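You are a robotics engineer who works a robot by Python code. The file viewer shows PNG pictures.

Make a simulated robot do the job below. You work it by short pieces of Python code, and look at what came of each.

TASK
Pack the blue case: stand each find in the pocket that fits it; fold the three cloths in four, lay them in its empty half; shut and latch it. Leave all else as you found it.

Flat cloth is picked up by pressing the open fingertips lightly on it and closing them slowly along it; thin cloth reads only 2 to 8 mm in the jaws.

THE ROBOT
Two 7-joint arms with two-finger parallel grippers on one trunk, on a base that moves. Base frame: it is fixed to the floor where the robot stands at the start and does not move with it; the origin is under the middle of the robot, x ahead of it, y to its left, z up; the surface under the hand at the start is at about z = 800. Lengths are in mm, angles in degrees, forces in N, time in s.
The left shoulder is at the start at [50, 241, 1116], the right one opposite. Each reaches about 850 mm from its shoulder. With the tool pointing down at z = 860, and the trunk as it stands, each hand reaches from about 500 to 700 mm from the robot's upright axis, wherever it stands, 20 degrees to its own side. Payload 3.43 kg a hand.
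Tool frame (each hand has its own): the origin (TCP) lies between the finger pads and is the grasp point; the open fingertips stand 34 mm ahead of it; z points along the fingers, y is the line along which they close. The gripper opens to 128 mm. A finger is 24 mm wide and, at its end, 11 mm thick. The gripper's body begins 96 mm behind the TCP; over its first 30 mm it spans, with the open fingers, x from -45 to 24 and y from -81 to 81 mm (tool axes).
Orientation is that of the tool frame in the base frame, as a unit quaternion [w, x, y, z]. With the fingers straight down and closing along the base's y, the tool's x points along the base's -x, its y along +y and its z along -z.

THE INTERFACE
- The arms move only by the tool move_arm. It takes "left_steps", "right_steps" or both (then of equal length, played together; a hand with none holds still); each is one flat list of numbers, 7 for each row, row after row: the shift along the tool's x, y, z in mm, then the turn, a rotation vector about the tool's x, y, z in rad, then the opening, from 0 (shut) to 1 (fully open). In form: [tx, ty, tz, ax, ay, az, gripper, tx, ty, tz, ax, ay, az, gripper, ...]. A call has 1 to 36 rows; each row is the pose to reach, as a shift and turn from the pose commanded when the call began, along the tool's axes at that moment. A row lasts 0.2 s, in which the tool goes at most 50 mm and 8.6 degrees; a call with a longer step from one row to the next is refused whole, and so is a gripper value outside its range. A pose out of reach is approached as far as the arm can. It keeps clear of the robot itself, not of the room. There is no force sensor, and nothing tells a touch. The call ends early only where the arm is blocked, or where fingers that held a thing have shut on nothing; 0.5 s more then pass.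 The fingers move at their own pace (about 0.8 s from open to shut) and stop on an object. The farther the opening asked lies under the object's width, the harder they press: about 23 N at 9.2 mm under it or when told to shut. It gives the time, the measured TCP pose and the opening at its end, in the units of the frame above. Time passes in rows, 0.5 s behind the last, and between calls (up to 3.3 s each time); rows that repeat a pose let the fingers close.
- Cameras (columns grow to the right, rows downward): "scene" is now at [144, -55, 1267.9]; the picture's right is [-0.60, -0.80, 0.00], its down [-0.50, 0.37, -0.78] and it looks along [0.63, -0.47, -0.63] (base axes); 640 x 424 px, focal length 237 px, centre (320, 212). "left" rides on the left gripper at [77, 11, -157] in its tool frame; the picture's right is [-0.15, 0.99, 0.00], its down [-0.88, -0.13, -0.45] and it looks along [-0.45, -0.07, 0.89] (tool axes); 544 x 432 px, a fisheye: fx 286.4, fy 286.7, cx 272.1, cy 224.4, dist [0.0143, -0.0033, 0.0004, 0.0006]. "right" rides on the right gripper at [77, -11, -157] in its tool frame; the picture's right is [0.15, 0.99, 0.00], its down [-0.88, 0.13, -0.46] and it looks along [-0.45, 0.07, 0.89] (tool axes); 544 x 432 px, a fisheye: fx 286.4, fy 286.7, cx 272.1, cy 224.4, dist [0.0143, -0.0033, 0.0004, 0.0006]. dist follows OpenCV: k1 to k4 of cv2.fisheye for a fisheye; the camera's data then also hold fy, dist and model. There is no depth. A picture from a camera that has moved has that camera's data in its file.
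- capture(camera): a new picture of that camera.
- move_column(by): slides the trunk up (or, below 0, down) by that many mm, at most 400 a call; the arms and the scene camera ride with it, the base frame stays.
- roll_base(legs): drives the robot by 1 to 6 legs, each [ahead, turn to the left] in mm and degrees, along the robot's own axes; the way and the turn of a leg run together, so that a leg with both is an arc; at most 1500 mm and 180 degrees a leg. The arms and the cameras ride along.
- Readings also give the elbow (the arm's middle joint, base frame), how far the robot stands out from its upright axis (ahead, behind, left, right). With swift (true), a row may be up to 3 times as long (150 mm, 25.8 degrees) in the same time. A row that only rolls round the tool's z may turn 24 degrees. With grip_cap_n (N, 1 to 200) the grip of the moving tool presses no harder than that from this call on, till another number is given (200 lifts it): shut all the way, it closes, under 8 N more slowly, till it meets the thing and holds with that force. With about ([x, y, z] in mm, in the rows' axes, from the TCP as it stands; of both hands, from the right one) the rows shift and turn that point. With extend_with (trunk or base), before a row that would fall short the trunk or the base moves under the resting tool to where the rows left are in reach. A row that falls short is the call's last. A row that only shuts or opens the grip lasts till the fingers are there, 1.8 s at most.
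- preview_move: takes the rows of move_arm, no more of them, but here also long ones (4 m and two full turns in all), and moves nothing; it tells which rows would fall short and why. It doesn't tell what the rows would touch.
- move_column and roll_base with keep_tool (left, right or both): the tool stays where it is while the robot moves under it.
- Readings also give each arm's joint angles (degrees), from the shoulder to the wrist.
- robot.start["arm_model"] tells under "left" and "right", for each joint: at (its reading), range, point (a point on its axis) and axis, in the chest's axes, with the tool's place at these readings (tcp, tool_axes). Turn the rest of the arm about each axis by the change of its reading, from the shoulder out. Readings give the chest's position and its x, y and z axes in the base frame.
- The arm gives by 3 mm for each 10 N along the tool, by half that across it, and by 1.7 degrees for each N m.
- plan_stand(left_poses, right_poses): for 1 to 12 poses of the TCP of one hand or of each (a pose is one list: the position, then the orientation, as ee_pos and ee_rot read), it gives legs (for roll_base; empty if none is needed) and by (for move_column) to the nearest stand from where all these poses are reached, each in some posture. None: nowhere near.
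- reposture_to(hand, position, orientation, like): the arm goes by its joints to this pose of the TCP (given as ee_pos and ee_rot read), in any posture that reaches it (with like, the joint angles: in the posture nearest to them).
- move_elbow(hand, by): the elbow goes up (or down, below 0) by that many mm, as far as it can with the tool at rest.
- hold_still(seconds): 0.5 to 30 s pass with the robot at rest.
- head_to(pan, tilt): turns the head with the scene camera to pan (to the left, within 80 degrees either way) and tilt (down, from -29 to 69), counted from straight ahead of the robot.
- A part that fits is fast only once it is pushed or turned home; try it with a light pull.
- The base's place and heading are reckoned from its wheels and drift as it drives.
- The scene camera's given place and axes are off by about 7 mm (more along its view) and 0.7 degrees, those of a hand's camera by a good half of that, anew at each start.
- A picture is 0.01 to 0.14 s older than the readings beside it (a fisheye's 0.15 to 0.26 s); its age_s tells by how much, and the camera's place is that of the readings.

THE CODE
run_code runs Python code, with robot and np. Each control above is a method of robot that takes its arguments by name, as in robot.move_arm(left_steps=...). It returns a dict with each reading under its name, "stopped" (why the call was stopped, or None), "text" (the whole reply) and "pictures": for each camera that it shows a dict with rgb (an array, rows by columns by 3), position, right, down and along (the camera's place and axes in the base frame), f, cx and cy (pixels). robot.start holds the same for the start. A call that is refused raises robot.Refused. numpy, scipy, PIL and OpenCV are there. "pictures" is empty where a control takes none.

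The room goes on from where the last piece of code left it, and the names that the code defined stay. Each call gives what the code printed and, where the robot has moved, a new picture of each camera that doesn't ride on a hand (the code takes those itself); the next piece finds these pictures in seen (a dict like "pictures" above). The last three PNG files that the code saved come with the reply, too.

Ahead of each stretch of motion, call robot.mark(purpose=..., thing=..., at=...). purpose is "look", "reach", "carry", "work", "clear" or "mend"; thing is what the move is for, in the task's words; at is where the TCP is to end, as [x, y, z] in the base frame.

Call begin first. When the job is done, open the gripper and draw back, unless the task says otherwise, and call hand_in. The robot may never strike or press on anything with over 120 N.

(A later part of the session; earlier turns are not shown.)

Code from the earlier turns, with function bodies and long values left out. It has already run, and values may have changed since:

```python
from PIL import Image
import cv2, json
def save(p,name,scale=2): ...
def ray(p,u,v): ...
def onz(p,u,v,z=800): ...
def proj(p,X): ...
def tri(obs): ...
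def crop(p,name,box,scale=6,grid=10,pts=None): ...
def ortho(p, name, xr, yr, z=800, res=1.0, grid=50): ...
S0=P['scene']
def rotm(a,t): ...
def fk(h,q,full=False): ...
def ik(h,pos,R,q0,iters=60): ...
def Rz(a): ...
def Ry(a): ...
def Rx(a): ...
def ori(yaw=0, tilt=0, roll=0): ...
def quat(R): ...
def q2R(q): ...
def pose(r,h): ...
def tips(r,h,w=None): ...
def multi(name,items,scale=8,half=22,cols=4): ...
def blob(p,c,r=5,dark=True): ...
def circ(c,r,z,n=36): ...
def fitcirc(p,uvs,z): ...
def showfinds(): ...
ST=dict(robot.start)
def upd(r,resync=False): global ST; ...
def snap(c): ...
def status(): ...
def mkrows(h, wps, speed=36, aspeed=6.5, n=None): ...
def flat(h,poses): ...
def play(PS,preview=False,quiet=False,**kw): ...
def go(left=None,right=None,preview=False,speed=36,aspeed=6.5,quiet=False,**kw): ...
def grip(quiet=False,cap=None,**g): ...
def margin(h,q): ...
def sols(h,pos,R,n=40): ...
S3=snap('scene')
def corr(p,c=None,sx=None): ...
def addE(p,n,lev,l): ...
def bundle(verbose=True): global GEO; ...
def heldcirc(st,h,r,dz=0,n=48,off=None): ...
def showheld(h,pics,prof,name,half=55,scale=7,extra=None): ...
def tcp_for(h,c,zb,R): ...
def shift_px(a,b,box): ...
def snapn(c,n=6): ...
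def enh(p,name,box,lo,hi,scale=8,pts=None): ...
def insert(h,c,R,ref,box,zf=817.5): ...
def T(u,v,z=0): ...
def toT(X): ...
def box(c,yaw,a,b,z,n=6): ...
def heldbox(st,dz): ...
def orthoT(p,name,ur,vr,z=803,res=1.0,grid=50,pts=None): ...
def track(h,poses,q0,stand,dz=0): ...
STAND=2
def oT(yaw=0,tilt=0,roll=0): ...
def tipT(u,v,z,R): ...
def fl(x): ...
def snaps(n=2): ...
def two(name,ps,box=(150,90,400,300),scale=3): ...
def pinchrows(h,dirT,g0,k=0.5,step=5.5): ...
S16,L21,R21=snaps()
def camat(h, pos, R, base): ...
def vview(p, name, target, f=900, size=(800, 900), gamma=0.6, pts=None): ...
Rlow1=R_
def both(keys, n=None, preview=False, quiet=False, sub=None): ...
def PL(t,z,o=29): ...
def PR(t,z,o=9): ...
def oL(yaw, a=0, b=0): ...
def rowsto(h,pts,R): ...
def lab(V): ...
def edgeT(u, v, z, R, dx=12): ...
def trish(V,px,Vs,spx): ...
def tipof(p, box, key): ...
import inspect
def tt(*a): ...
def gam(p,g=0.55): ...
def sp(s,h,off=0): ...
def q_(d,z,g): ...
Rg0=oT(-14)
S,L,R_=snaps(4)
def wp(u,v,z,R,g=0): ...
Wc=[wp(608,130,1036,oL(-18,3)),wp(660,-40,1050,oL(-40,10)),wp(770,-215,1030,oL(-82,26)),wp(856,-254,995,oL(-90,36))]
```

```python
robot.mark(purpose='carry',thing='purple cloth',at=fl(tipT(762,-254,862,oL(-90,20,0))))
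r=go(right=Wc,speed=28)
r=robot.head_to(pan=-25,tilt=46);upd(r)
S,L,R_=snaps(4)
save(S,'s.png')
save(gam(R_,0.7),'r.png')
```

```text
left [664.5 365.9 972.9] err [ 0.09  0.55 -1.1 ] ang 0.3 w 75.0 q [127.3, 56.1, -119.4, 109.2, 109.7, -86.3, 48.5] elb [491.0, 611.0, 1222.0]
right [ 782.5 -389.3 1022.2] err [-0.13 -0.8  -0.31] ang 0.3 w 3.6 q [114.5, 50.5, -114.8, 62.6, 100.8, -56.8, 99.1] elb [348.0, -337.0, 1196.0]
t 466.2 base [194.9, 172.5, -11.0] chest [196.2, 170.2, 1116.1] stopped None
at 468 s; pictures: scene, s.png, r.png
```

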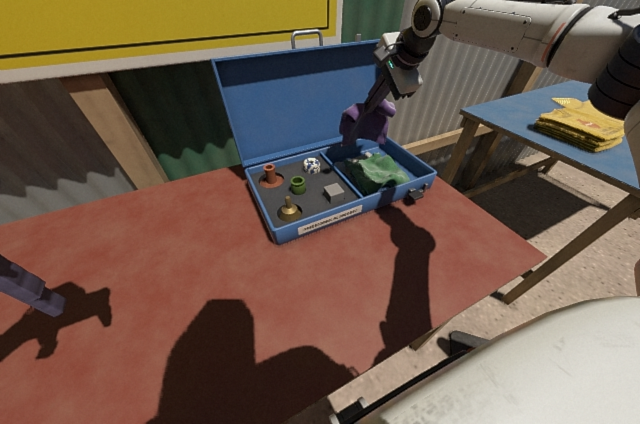

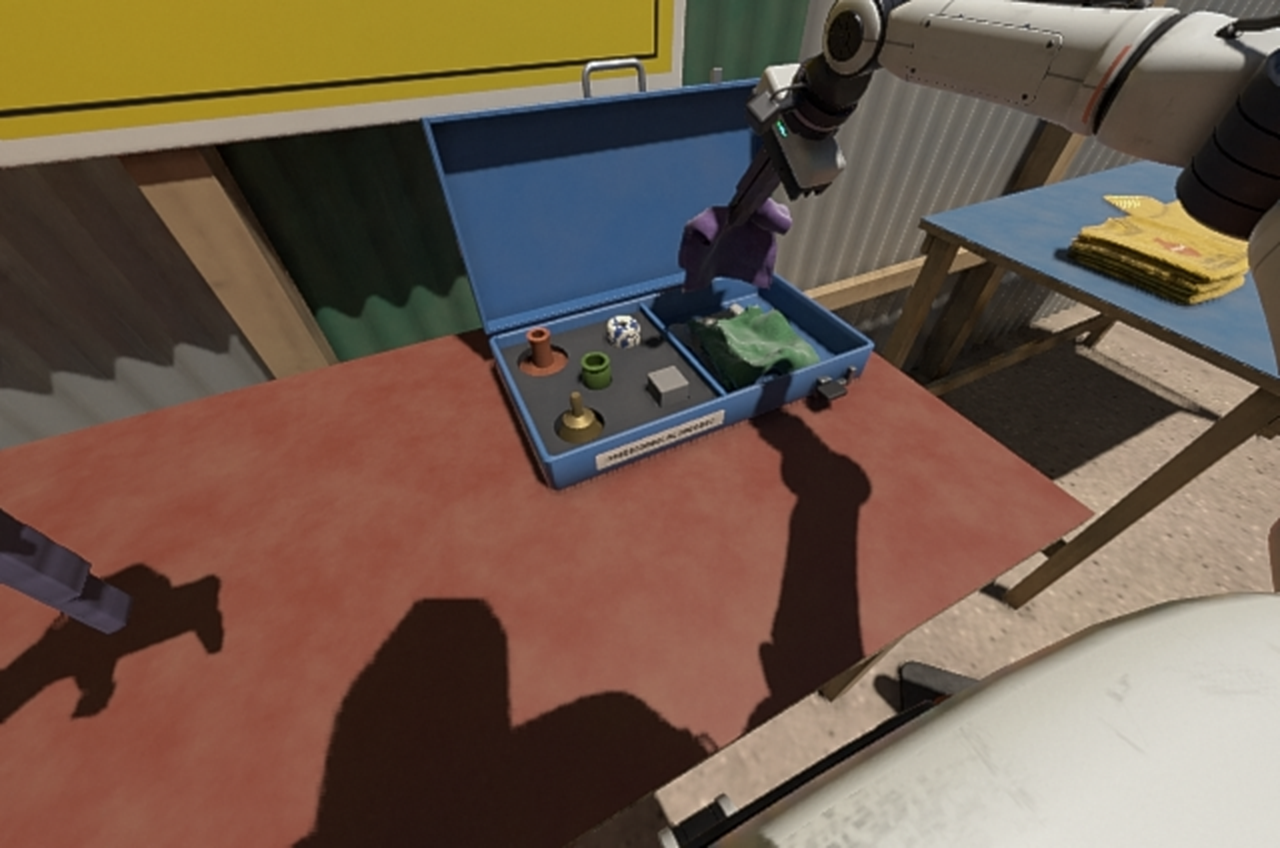

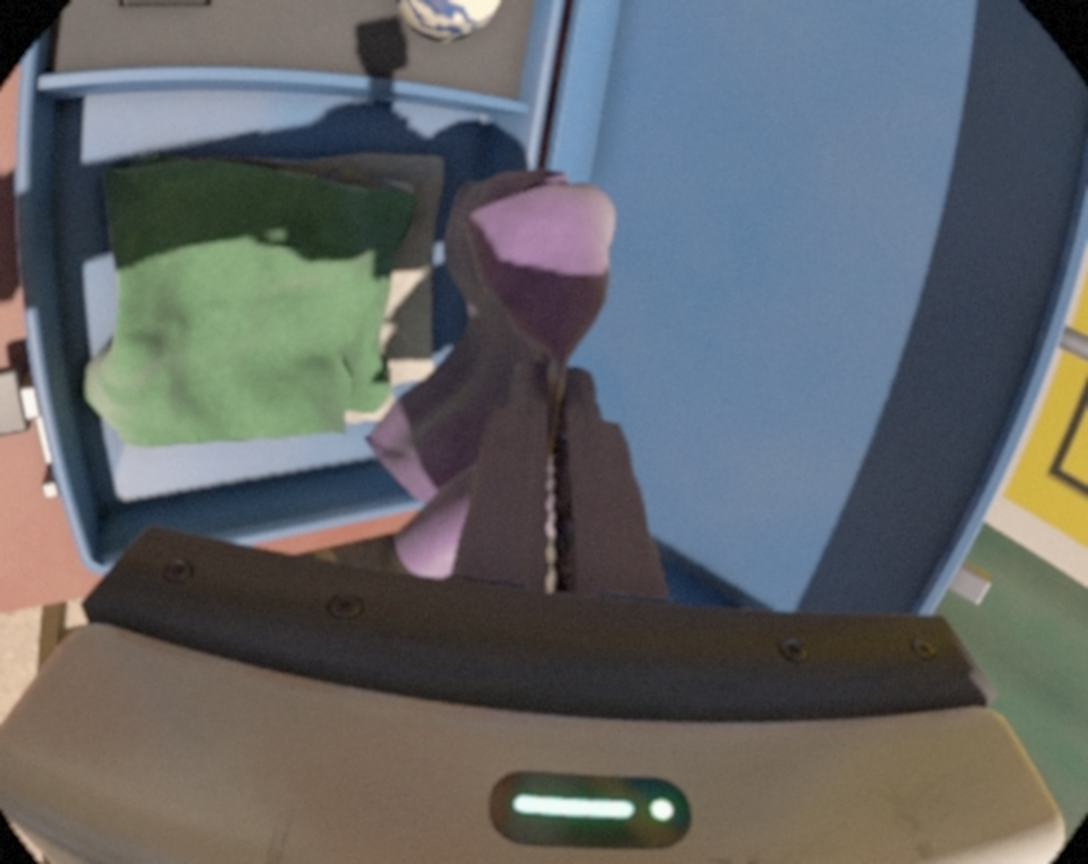

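```python
S,L,R_=snaps(8)
crop(gam(S,0.55),'c.png',(325,85,440,205),scale=8,grid=5)
crop(gam(R_,0.6),'c2.png',(150,60,330,300),scale=4)
print(toT(np.array(corr(R_)['position'])),toT(np.array(corr(S)['position'])))
orthoT(gam(R_,0.7),'o.png',(650,950),(-400,-120),z=830,res=0.4,grid=20);
```

```text
[ 736.54 -180.76 1140.39] [ 310.48  161.82 1265.88]
at 468 s; pictures: c.png, c2.png, o.png
```

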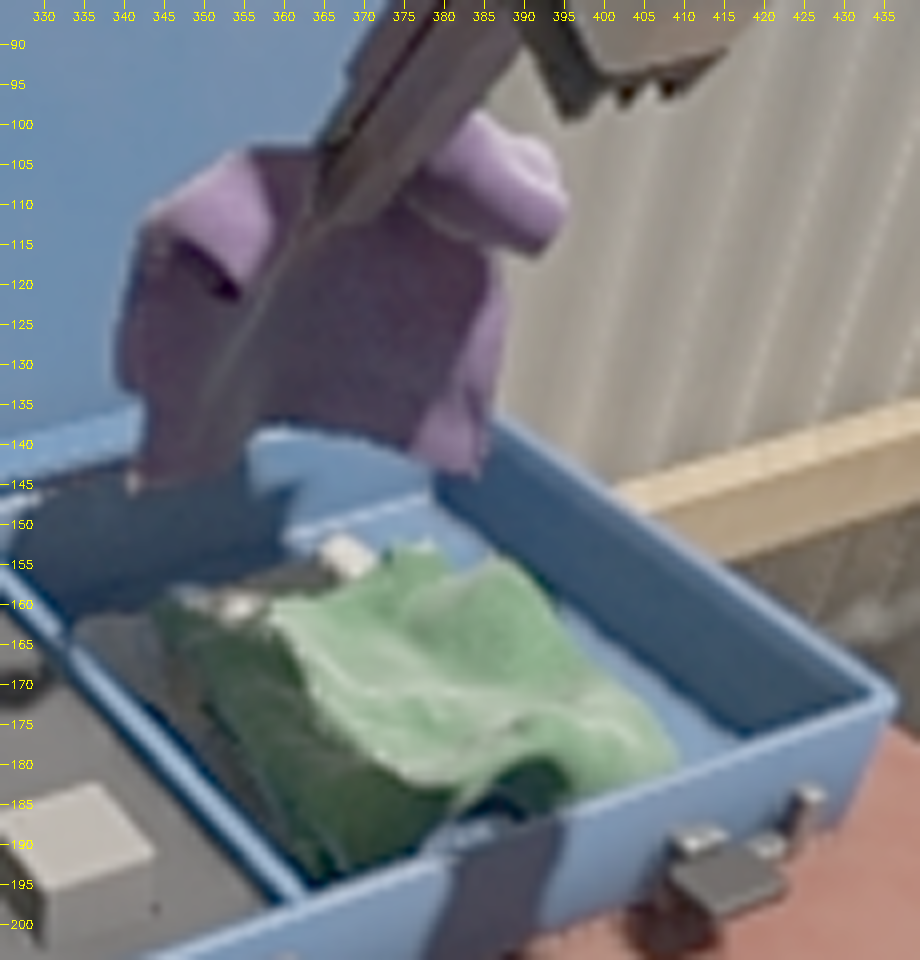

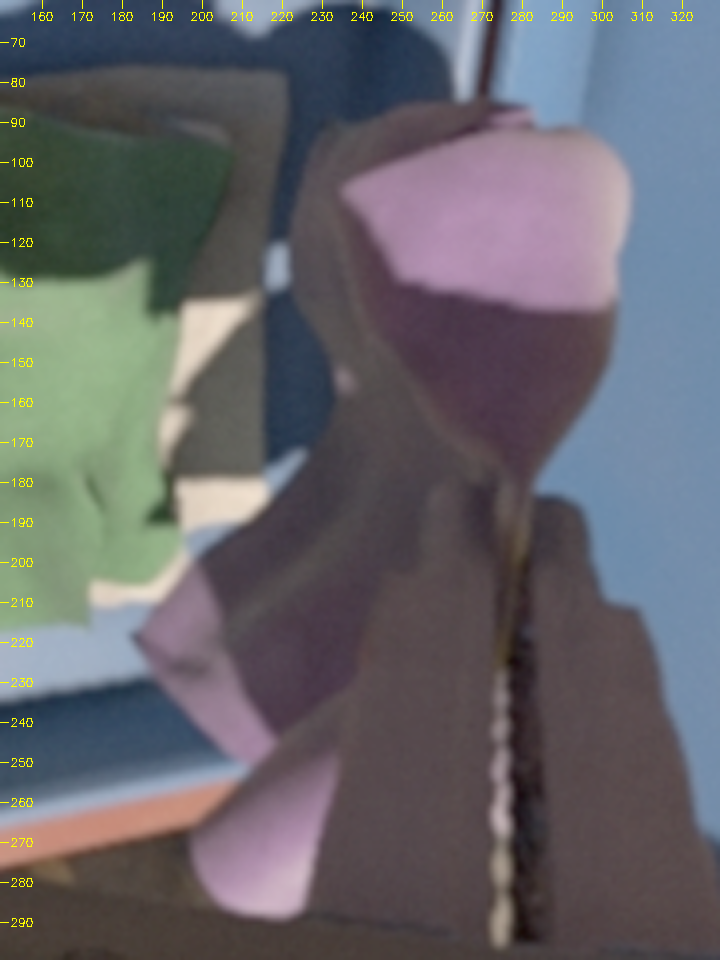

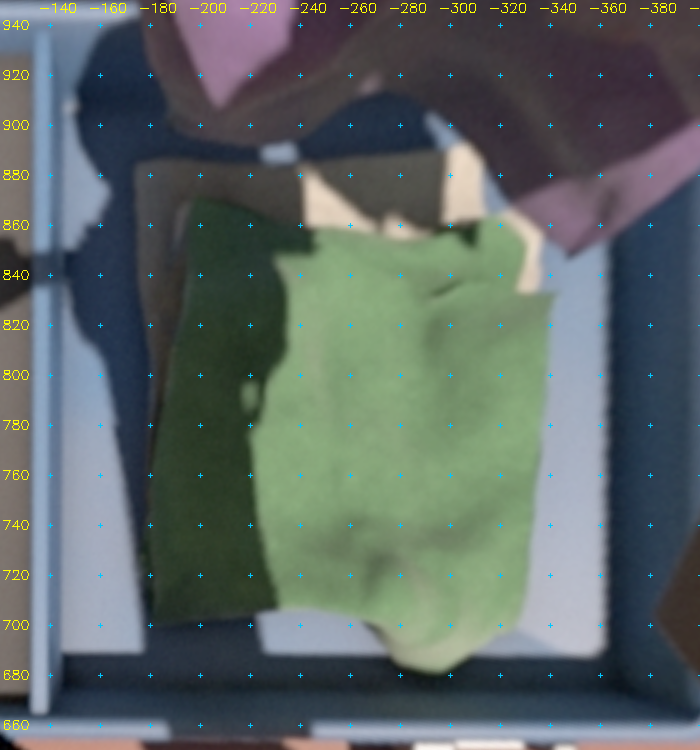

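```python
print('purple')
tt((S,383,143.5),(R_,183,218))
tt((S,341,145.5),(R_,280,87))
tt((S,355,121.5),(R_,235,106))
tt((S,393,115),(R_,198,272))
tt((S,356,141),(R_,223,125))
print('green')
tt((S,387,154.5),(R_,172,215))
tt((S,378,153),(R_,194,198))
tt((S,344,160),(R_,208,97))
tt((S,390,179),(R_,46,192))
tt((S,409,179),(R_,66,222))
tt((S,367,152),(R_,216,180))
```

```text
purple
[ 837.9 -328.8  862.3] [0.2, 0.2]
[ 908.7 -188.2  875.8] [28.1, 28.1]
[ 826.9 -195.6  970.3] [5.9, 5.9]
[ 813.1 -322.6  966.8] [2.0, 2.0]
[ 857.8 -224.4  891. ] [9.6, 9.6]
green
[ 837.4 -350.9  815.2] [4.0, 4.0]
[ 869.9 -336.1  807.6] [6.4, 6.4]
[ 872.4 -199.9  820.5] [6.6, 6.6]
[ 696.5 -269.4  842.8] [14.5, 14.5]
[ 701.9 -334.7  811.8] [0.2, 0.2]
[ 906.1 -316.7  797.8] [6.4, 6.4]
at 468 s; pictures: none, as the robot has not moved
```

```python
Wl=[wp(868,-254,975,oL(-90,38)),wp(858,-254,953,oL(-90,38)),wp(832,-254,927,oL(-90,36)),wp(802,-254,900,oL(-90,32)),wp(774,-254,877,oL(-90,26)),wp(755,-254,862,oL(-90,20))]
r=go(right=Wl,speed=16)
S,L,R_=snaps(6)
crop(gam(S,0.55),'c.png',(325,105,445,215),scale=8,grid=5)
save(gam(R_,0.6),'r.png')
```

```text
left [664.7 365.8 973.2] err [ 0.29  0.45 -0.8 ] ang 0.3 w 75.0 q [127.3, 56.1, -119.4, 109.2, 109.7, -86.3, 48.5] elb [491.0, 611.0, 1222.0]
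right [ 691.1 -373.6  893.5] err [-0.15 -0.39 -0.45] ang 0.5 w 3.6 q [111.0, 58.3, -122.5, 77.1, 99.4, -59.4, 104.2] elb [316.0, -359.0, 1170.0]
t 470.5 base [194.9, 172.6, -11.0] chest [196.3, 170.1, 1116.3] stopped None
at 472 s; pictures: scene, c.png, r.png
```

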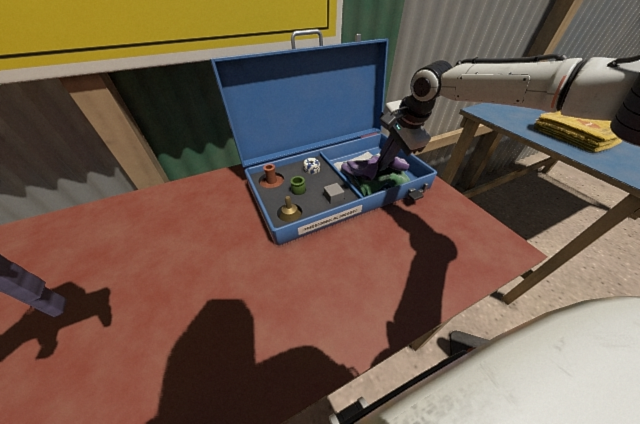

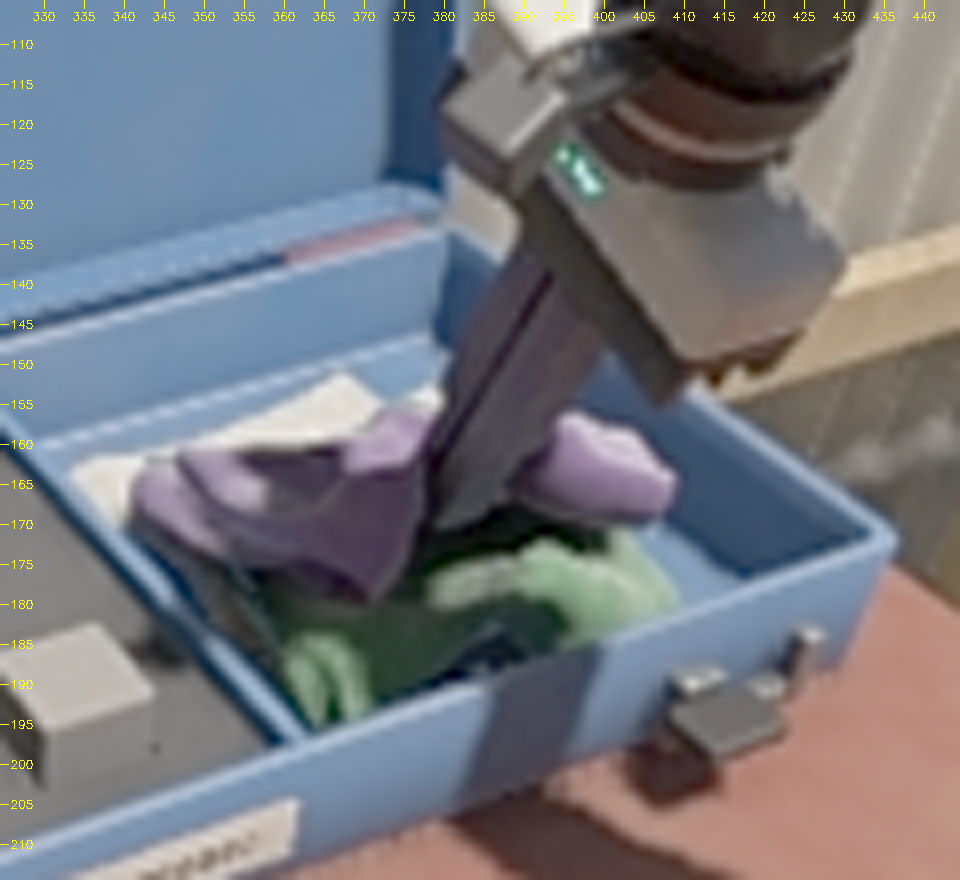

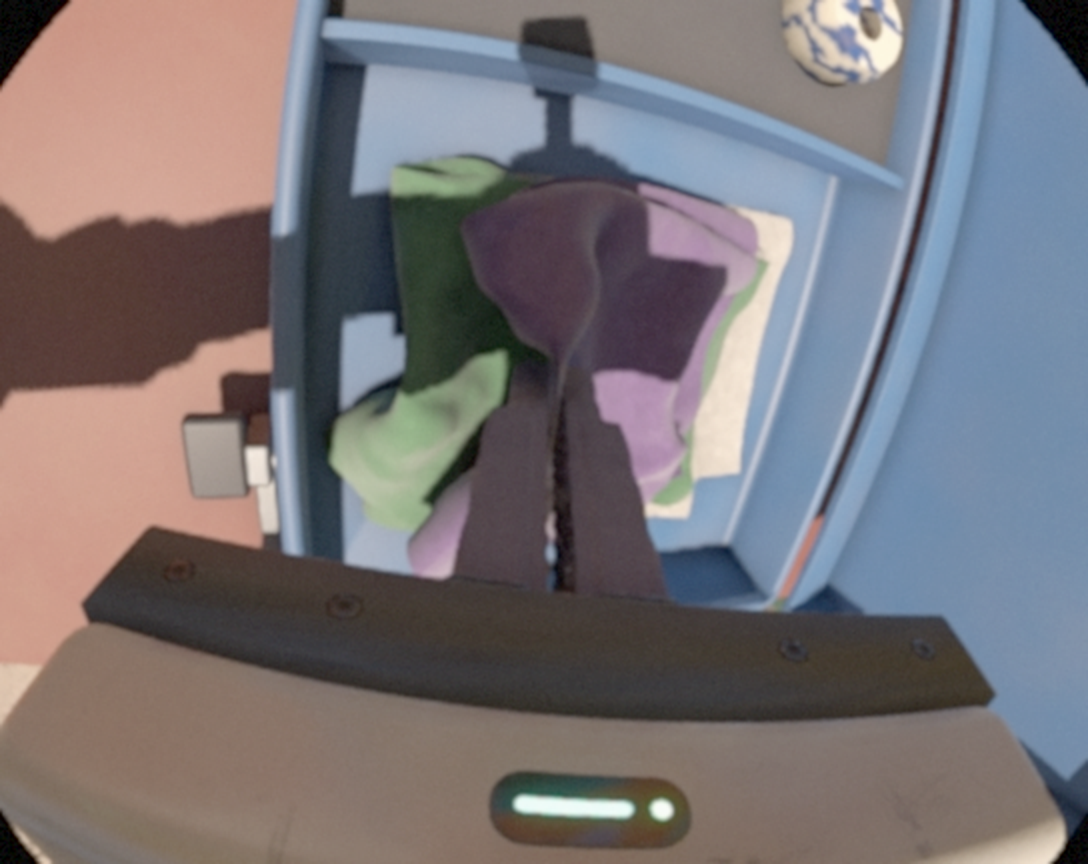

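```python
orthoT(gam(R_,0.55),'o.png',(650,950),(-400,-120),z=830,res=0.35,grid=20);
crop(gam(R_,0.5),'c2.png',(270,80,410,270),scale=5)
tt((S,342,162),(R_,378,118))
tt((S,371,179),(R_,232,112))
tt((S,408,167),(R_,205,275))
```

```text
[ 854.7 -185.1  829.9] [4.8, 4.8]
[ 719.9 -197.7  848.5] [3.5, 3.5]
[ 710.4 -323.6  853.7] [0.4, 0.4]
at 472 s; pictures: o.png, c2.png
```

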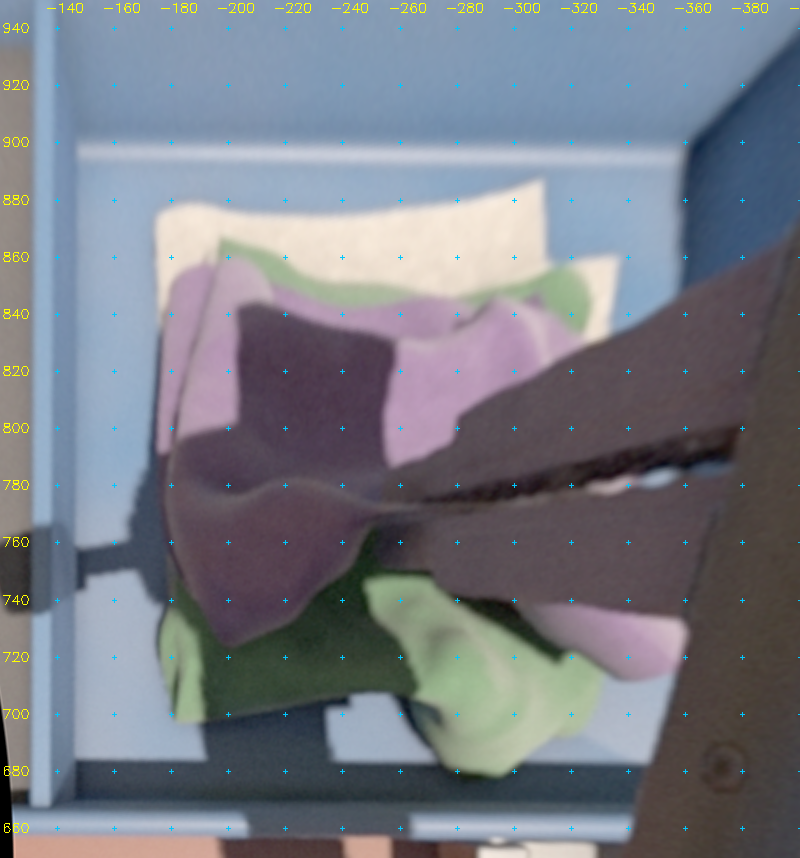

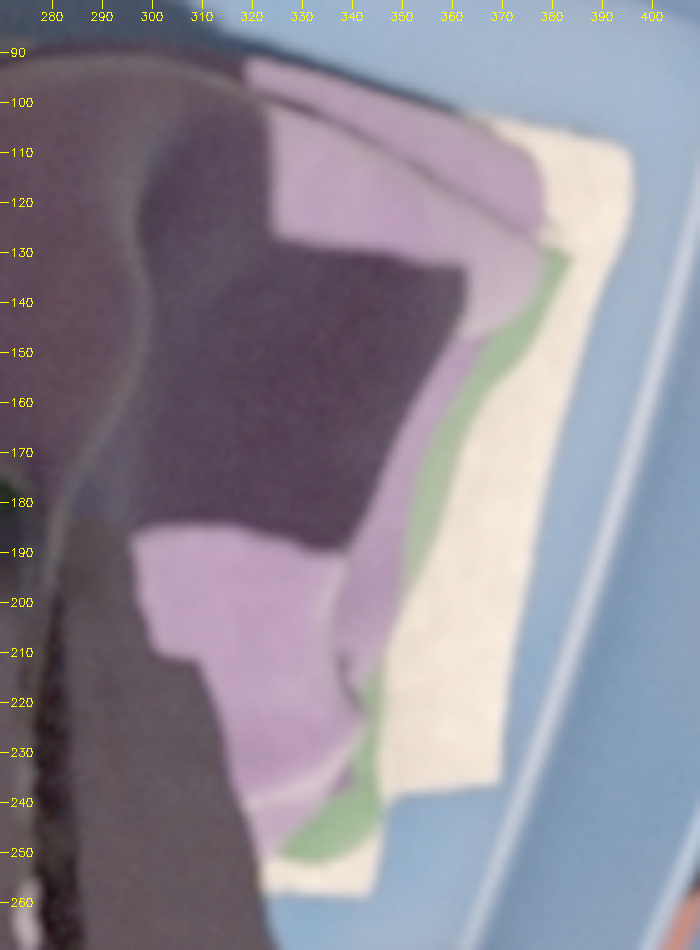

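```python
Rr=oL(-90,20)
robot.mark(purpose='clear',thing='purple cloth',at=fl(tipT(708,-250,965,Rr)))
rows=[(751,855,11),(745,854,23),(738,857,37),(733,866,44),(727,890,46),(718,927,48),(708,965,50)]
r=play({'right':[(tipT(u,-254,z,Rr),Rr,g) for u,z,g in rows]})
S,L,R_=snaps(6)
crop(gam(S,0.55),'c.png',(325,105,445,215),scale=8,grid=5)
save(gam(R_,0.6),'r.png')
orthoT(gam(R_,0.55),'o.png',(650,950),(-400,-120),z=840,res=0.35,grid=20);
```

```text
left [664.7 366.  973. ] err [ 0.29  0.65 -1.  ] ang 0.3 w 75.0 q [127.4, 56.1, -119.3, 109.1, 109.8, -86.5, 48.5] elb [491.0, 611.0, 1221.0]
right [ 645.3 -365.6  997.4] err [ 0.4  -0.15  0.45] ang 0.3 w 50.6 q [126.2, 65.5, -120.2, 87.0, 98.1, -75.0, 106.9] elb [267.0, -369.0, 1193.0]
t 474.5 base [194.9, 172.6, -11.0] chest [196.2, 170.3, 1115.2] stopped None
at 475 s; pictures: scene, c.png, r.png, o.png
```

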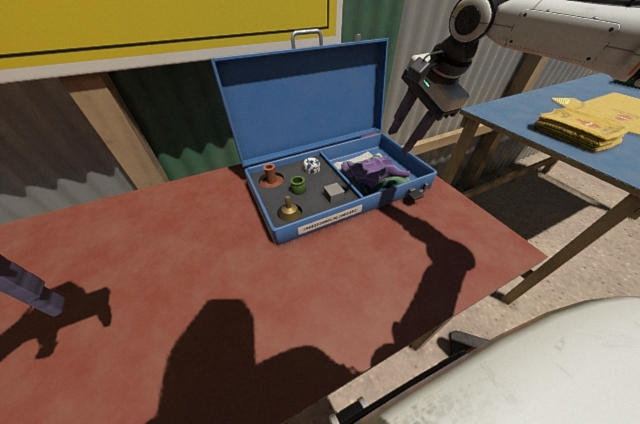

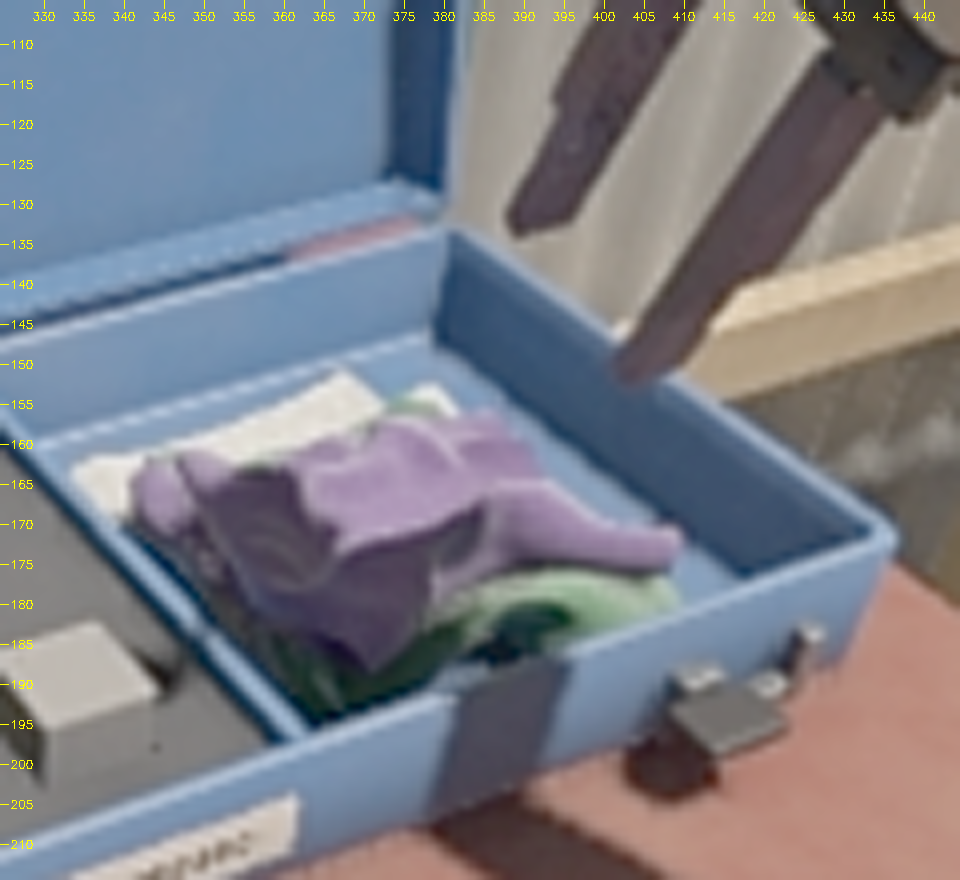

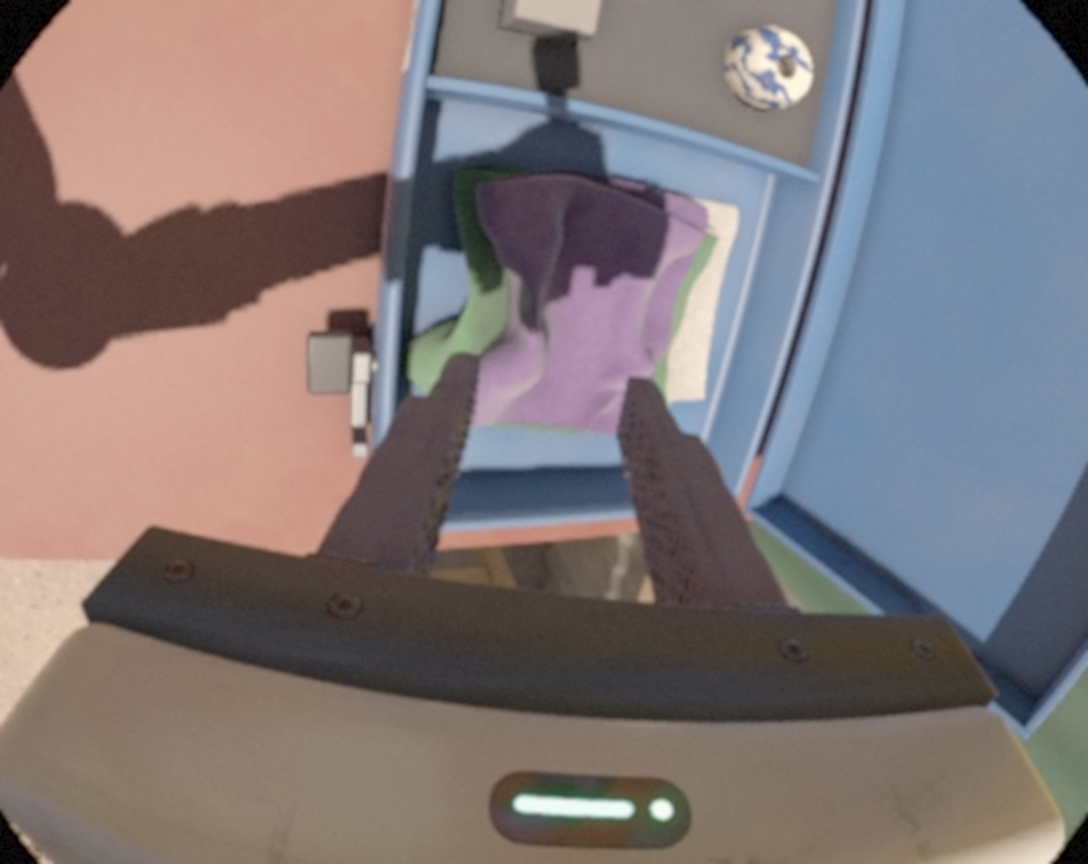

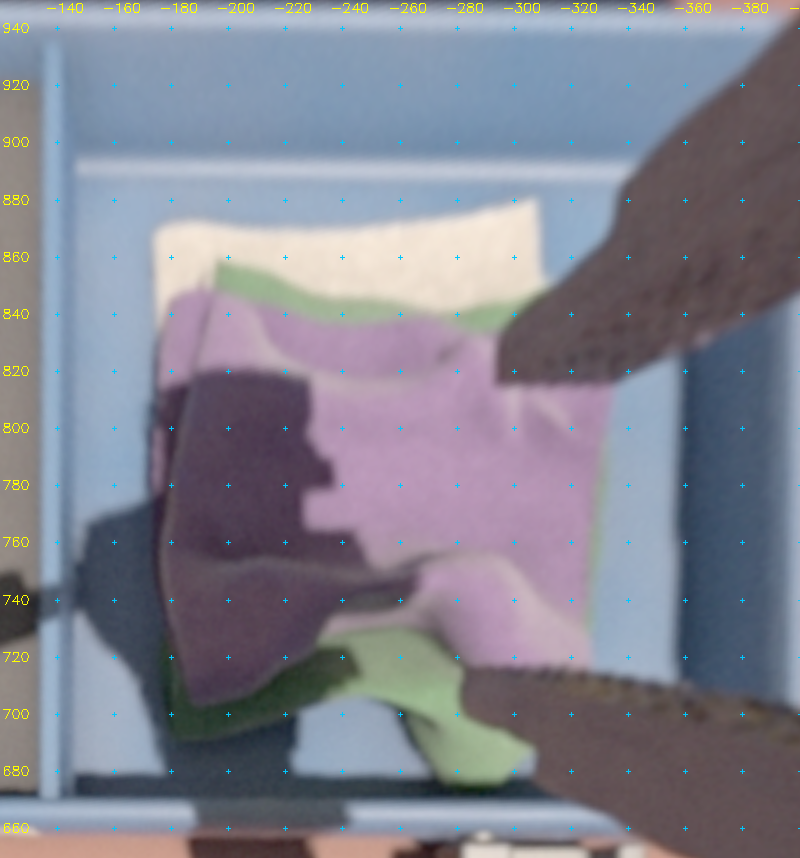

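```python
crop(gam(R_,0.5),'c2.png',(215,75,375,230),scale=6)
tt((S,385,167),(R_,270,167))
tt((S,367,173),(R_,281,125))
tt((S,371,188),(R_,239,91))
tt((S,342,162),(R_,353,103))
tt((S,376,157),(R_,325,178))
tt((S,358,162.5),(R_,326,135))
```

```text
[ 747.9 -266.7  848.6] [3.7, 3.7]
[ 761.3 -217.9  833.3] [1.2, 1.2]
[ 704.  -187.5  832.3] [5.4, 5.4]
[ 846.7 -178.4  836.1] [5.8, 5.8]
[ 821.3 -282.1  841.1] [10.9, 10.9]
[ 822.2 -224.2  832.6] [3.0, 3.0]
at 475 s; pictures: c2.png
```

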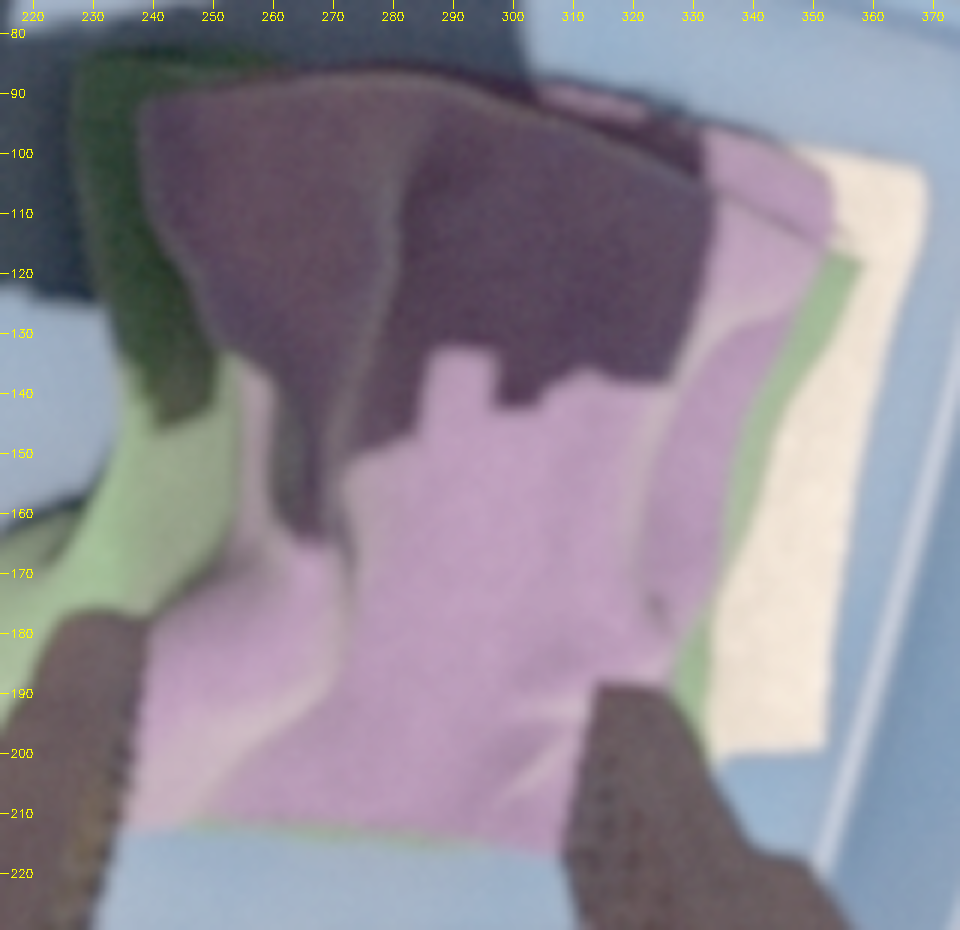

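```python
S=snapn('scene',10);S['stand']=STAND
crop(gam(S,0.8),'c.png',(280,20,400,70),scale=10,grid=5)
crop(gam(S,0.7),'c2.png',(200,45,290,185),scale=7,grid=10)
def onv(p,x,y,v):
    a=toT(onz(p,x,y,1000.));b=toT(onz(p,x,y,800.));t=(v-a[1])/(b[1]-a[1]);return (a+t*(b-a)).round(1)
def onu(p,x,y,u):
    a=toT(onz(p,x,y,1000.));b=toT(onz(p,x,y,800.));t=(u-a[0])/(b[0]-a[0]);return (a+t*(b-a)).round(1)
print(onv(S,388,40,-385))
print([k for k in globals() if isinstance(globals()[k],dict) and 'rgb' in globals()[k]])
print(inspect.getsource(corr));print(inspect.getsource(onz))
```

```text
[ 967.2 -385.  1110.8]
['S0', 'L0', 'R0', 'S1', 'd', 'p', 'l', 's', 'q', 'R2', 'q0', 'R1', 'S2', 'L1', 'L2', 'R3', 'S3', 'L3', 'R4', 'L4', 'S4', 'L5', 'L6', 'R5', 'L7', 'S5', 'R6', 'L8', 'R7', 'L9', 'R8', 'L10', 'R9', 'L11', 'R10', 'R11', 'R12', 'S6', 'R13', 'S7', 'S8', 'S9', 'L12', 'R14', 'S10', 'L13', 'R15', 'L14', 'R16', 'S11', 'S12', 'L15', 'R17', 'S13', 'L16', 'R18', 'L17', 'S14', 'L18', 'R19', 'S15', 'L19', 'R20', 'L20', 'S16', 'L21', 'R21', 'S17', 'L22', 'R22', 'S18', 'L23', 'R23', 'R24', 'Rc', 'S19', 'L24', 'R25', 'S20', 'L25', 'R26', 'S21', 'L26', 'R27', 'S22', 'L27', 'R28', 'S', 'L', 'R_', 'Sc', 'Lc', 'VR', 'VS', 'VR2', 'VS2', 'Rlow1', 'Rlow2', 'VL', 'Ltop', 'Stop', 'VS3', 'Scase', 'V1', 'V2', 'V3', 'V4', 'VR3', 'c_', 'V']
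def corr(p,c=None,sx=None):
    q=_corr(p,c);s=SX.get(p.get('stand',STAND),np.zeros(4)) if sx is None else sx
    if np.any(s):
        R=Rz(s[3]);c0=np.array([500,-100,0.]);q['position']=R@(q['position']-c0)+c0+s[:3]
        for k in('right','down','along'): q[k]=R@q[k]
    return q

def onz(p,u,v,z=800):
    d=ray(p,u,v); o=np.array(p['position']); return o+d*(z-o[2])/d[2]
at 475 s; pictures: c.png, c2.png
```

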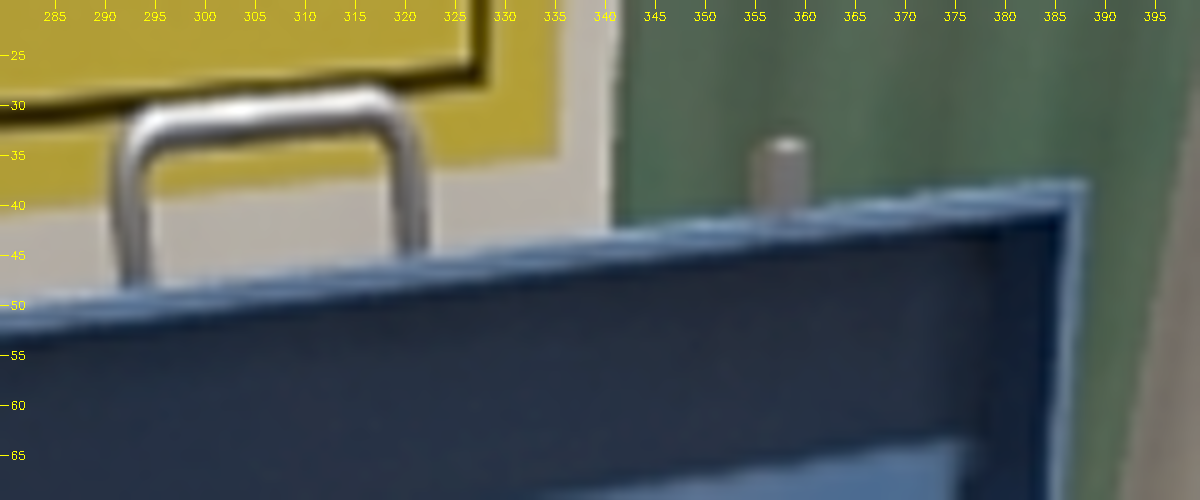

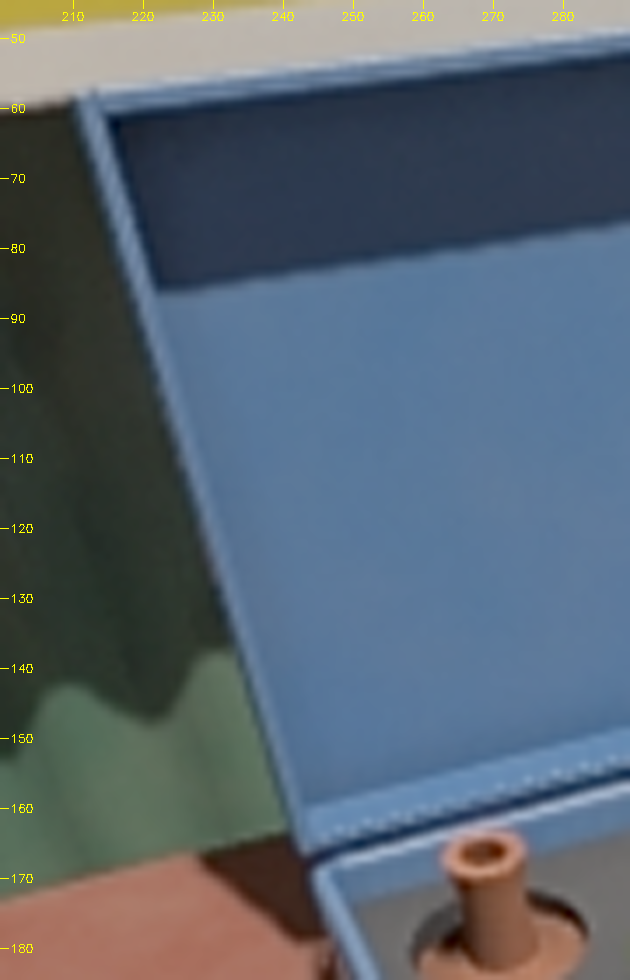

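```python
G=T(990,-138,1160)
names=[k for k in list(globals()) if isinstance(globals()[k],dict) and 'rgb' in globals()[k] and k[0] in 'SLR']
tiles=[];used=[]
for k in names:
    p=globals()[k]
    try:
        q=corr(p);d=G-np.array(q['position'])
        if d@np.array(q['along'])<0.3*np.linalg.norm(d): continue
        x,y=proj(q,G[None])[0];H,W=p['rgb'].shape[:2]
        if 10<x<W-10 and 3<y<H-10:
            Vv=vview(p,None,G,f=1.6*np.linalg.norm(d),size=(300,220),gamma=0.8)
            im=Vv['rgb'].copy();cv2.putText(im,k,(3,14),0,0.5,(255,0,0),2);tiles.append(im);used.append(k)
            print(k,p.get('stand'),toT(np.array(q['position'])).round(0))
    except Exception as e: print(k,e)
while len(tiles)%5: tiles.append(np.zeros_like(tiles[0]))
Image.fromarray(np.vstack([np.hstack(tiles[i:i+5]) for i in range(0,len(tiles),5)])).save('t.png')
```

```text
S0 0 [ 153.  -33. 1276.]
R1 0 [ 329. -297. 1073.]
S2 0 [ 156.    0. 1263.]
S3 1 [ 328.  -11. 1263.]
S4 1 [ 328.  -11. 1264.]
S5 1 [ 328.  -11. 1263.]
S6 1 [ 328.  -11. 1263.]
S7 1 [ 328.  -11. 1263.]
L21 2 [ 529.  484. 1280.]
S18 2 [ 264.  163. 1267.]
S19 2 [ 264.  163. 1268.]
S 2 [ 310.  162. 1265.]
Rlow1 2 [391. 312. 958.]
Scase 2 [ 309.  162. 1262.]
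at 475 s; pictures: t.png
```

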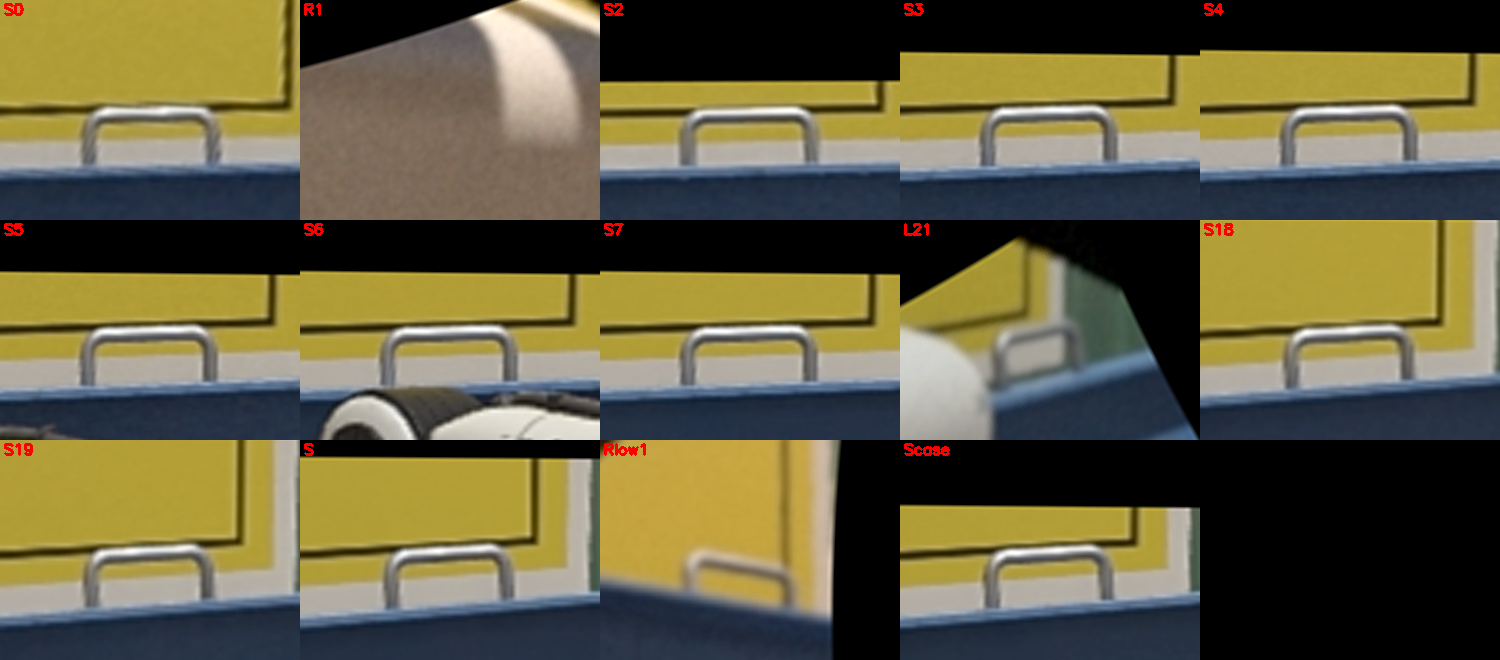

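```python
def VV(p):
    d=G-np.array(corr(p)['position']);return vview(p,None,G,f=1.6*np.linalg.norm(d),size=(300,220))
obs=[(VV(S0),151,114),(VV(S3),149,113.5),(VV(L21),137,113),(VV(Rlow1),140,126),(VV(S),149,112.5)]
tt(*obs)
tt(obs[4],obs[3],obs[2])
def onv2(p,x,y,v):
    q=corr(p);o=toT(np.array(q['position']));d=toT(ray(q,x,y));return (o+d*(v-o[1])/d[1]).round(1)
print('lid right top',onv2(S,388,38,-385))
# lid's left edge and hinge line
def onu2(p,x,y,u):
    q=corr(p);o=toT(np.array(q['position']));d=toT(ray(q,x,y));return (o+d*(u-o[0])/d[0]).round(1)
for u in(965,975,985): print(u,onu2(S,211,58,u),onu2(S,388,38,u))
for u in(928,935,942): print(u,onu2(S,243,167,u),onu2(S,380,131,u))
print('pin',onv2(S,358,34,-303))
```

```text
[1003.9 -141.4 1155.4] [1.0, 1.3, 1.3, 2.4, 2.1]
[1007.1 -144.7 1155.2] [0.6, 1.8, 1.5]
lid right top [ 971.  -385.  1128.3]
965 [ 965.   106.5 1130.2] [ 965.  -380.  1129.5]
975 [ 975.   105.7 1128.1] [ 975.  -388.3 1127.5]
985 [ 985.   104.8 1126.1] [ 985.  -396.5 1125.4]
928 [928.  107.3 864.4] [ 928.  -382.3  864.6]
935 [935.  106.6 859.9] [ 935.  -388.4  860. ]
942 [942.  106.  855.3] [ 942.  -394.6  855.5]
pin [1004.5 -303.  1138.9]
at 475 s; pictures: none, as the robot has not moved
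```

```python
R_=snapn('right',12);R_['stand']=STAND
Gl=T(640,-320,828)
Va=vview(R_,None,Gl,f=2200,size=(700,560),gamma=0.6)
Vb=vview(S,None,Gl,f=4500,size=(700,560),gamma=0.6)
def grid(V):
    im=V['rgb'].copy();H,W=im.shape[:2]
    for xx in range(0,W,50): cv2.putText(im,str(xx),(xx-10,12),0,0.35,(255,255,0),1);cv2.line(im,(xx,14),(xx,22),(255,255,0),1)
    for yy in range(50,H,50): cv2.putText(im,str(yy),(10,yy+4),0,0.35,(255,255,0),1);cv2.line(im,(0,yy),(8,yy),(255,255,0),1)
    return im
Image.fromarray(np.hstack([grid(Va),grid(Vb)])).save('t.png')
orthoT(gam(R_,0.55),'o.png',(600,690),(-390,-260),z=828,res=0.13,grid=10);
tiles=[]
for k in names:
    p=globals()[k]
    try:
        q=corr(p);d=Gl-np.array(q['position'])
        if d@np.array(q['along'])<0.4*np.linalg.norm(d) or np.linalg.norm(d)>560: continue
        x,y=proj(q,Gl[None])[0];H,W=p['rgb'].shape[:2]
        if 10<x<W-10 and 3<y<H-10 and (k[0]=='S' or y<280):
            Vv=vview(p,None,Gl,f=2.6*np.linalg.norm(d),size=(300,220),gamma=0.7)
            im=Vv['rgb'].copy();cv2.putText(im,k,(3,14),0,0.5,(255,0,0),2);tiles.append(im)
            print(k,p.get('stand'),toT(np.array(q['position'])).round(0))
    except Exception as e: print(k,e)
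while len(tiles)%5: tiles.append(np.zeros_like(tiles[0]))
Image.fromarray(np.vstack([np.hstack(tiles[i:i+5]) for i in range(0,len(tiles),5)])).save('t2.png')
```

```text
R2 0 [ 333. -291.  974.]
R1 0 [ 329. -297. 1073.]
R3 0 [ 333. -291.  974.]
L3 1 [ 545.  106. 1156.]
R4 1 [ 478. -268. 1091.]
L4 1 [ 647.   76. 1093.]
R7 1 [ 461. -254. 1019.]
R8 1 [ 461. -253.  977.]
R12 1 [ 690.  -92. 1075.]
R13 1 [ 691.  -93. 1045.]
R14 2 [ 418.  -52. 1148.]
R18 2 [ 516.    4. 1133.]
R19 2 [ 517.    4. 1133.]
R20 2 [ 517.    4. 1133.]
R21 2 [ 494.  -41. 1133.]
R22 2 [ 517.    4. 1133.]
R23 2 [ 686. -190. 1009.]
R25 2 [ 623. -198. 1123.]
R26 2 [ 457.  -80. 1128.]
R28 2 [ 494.  -41. 1134.]
R_ 2 [ 632. -180. 1138.]
at 475 s; pictures: t.png, o.png, t2.png
```

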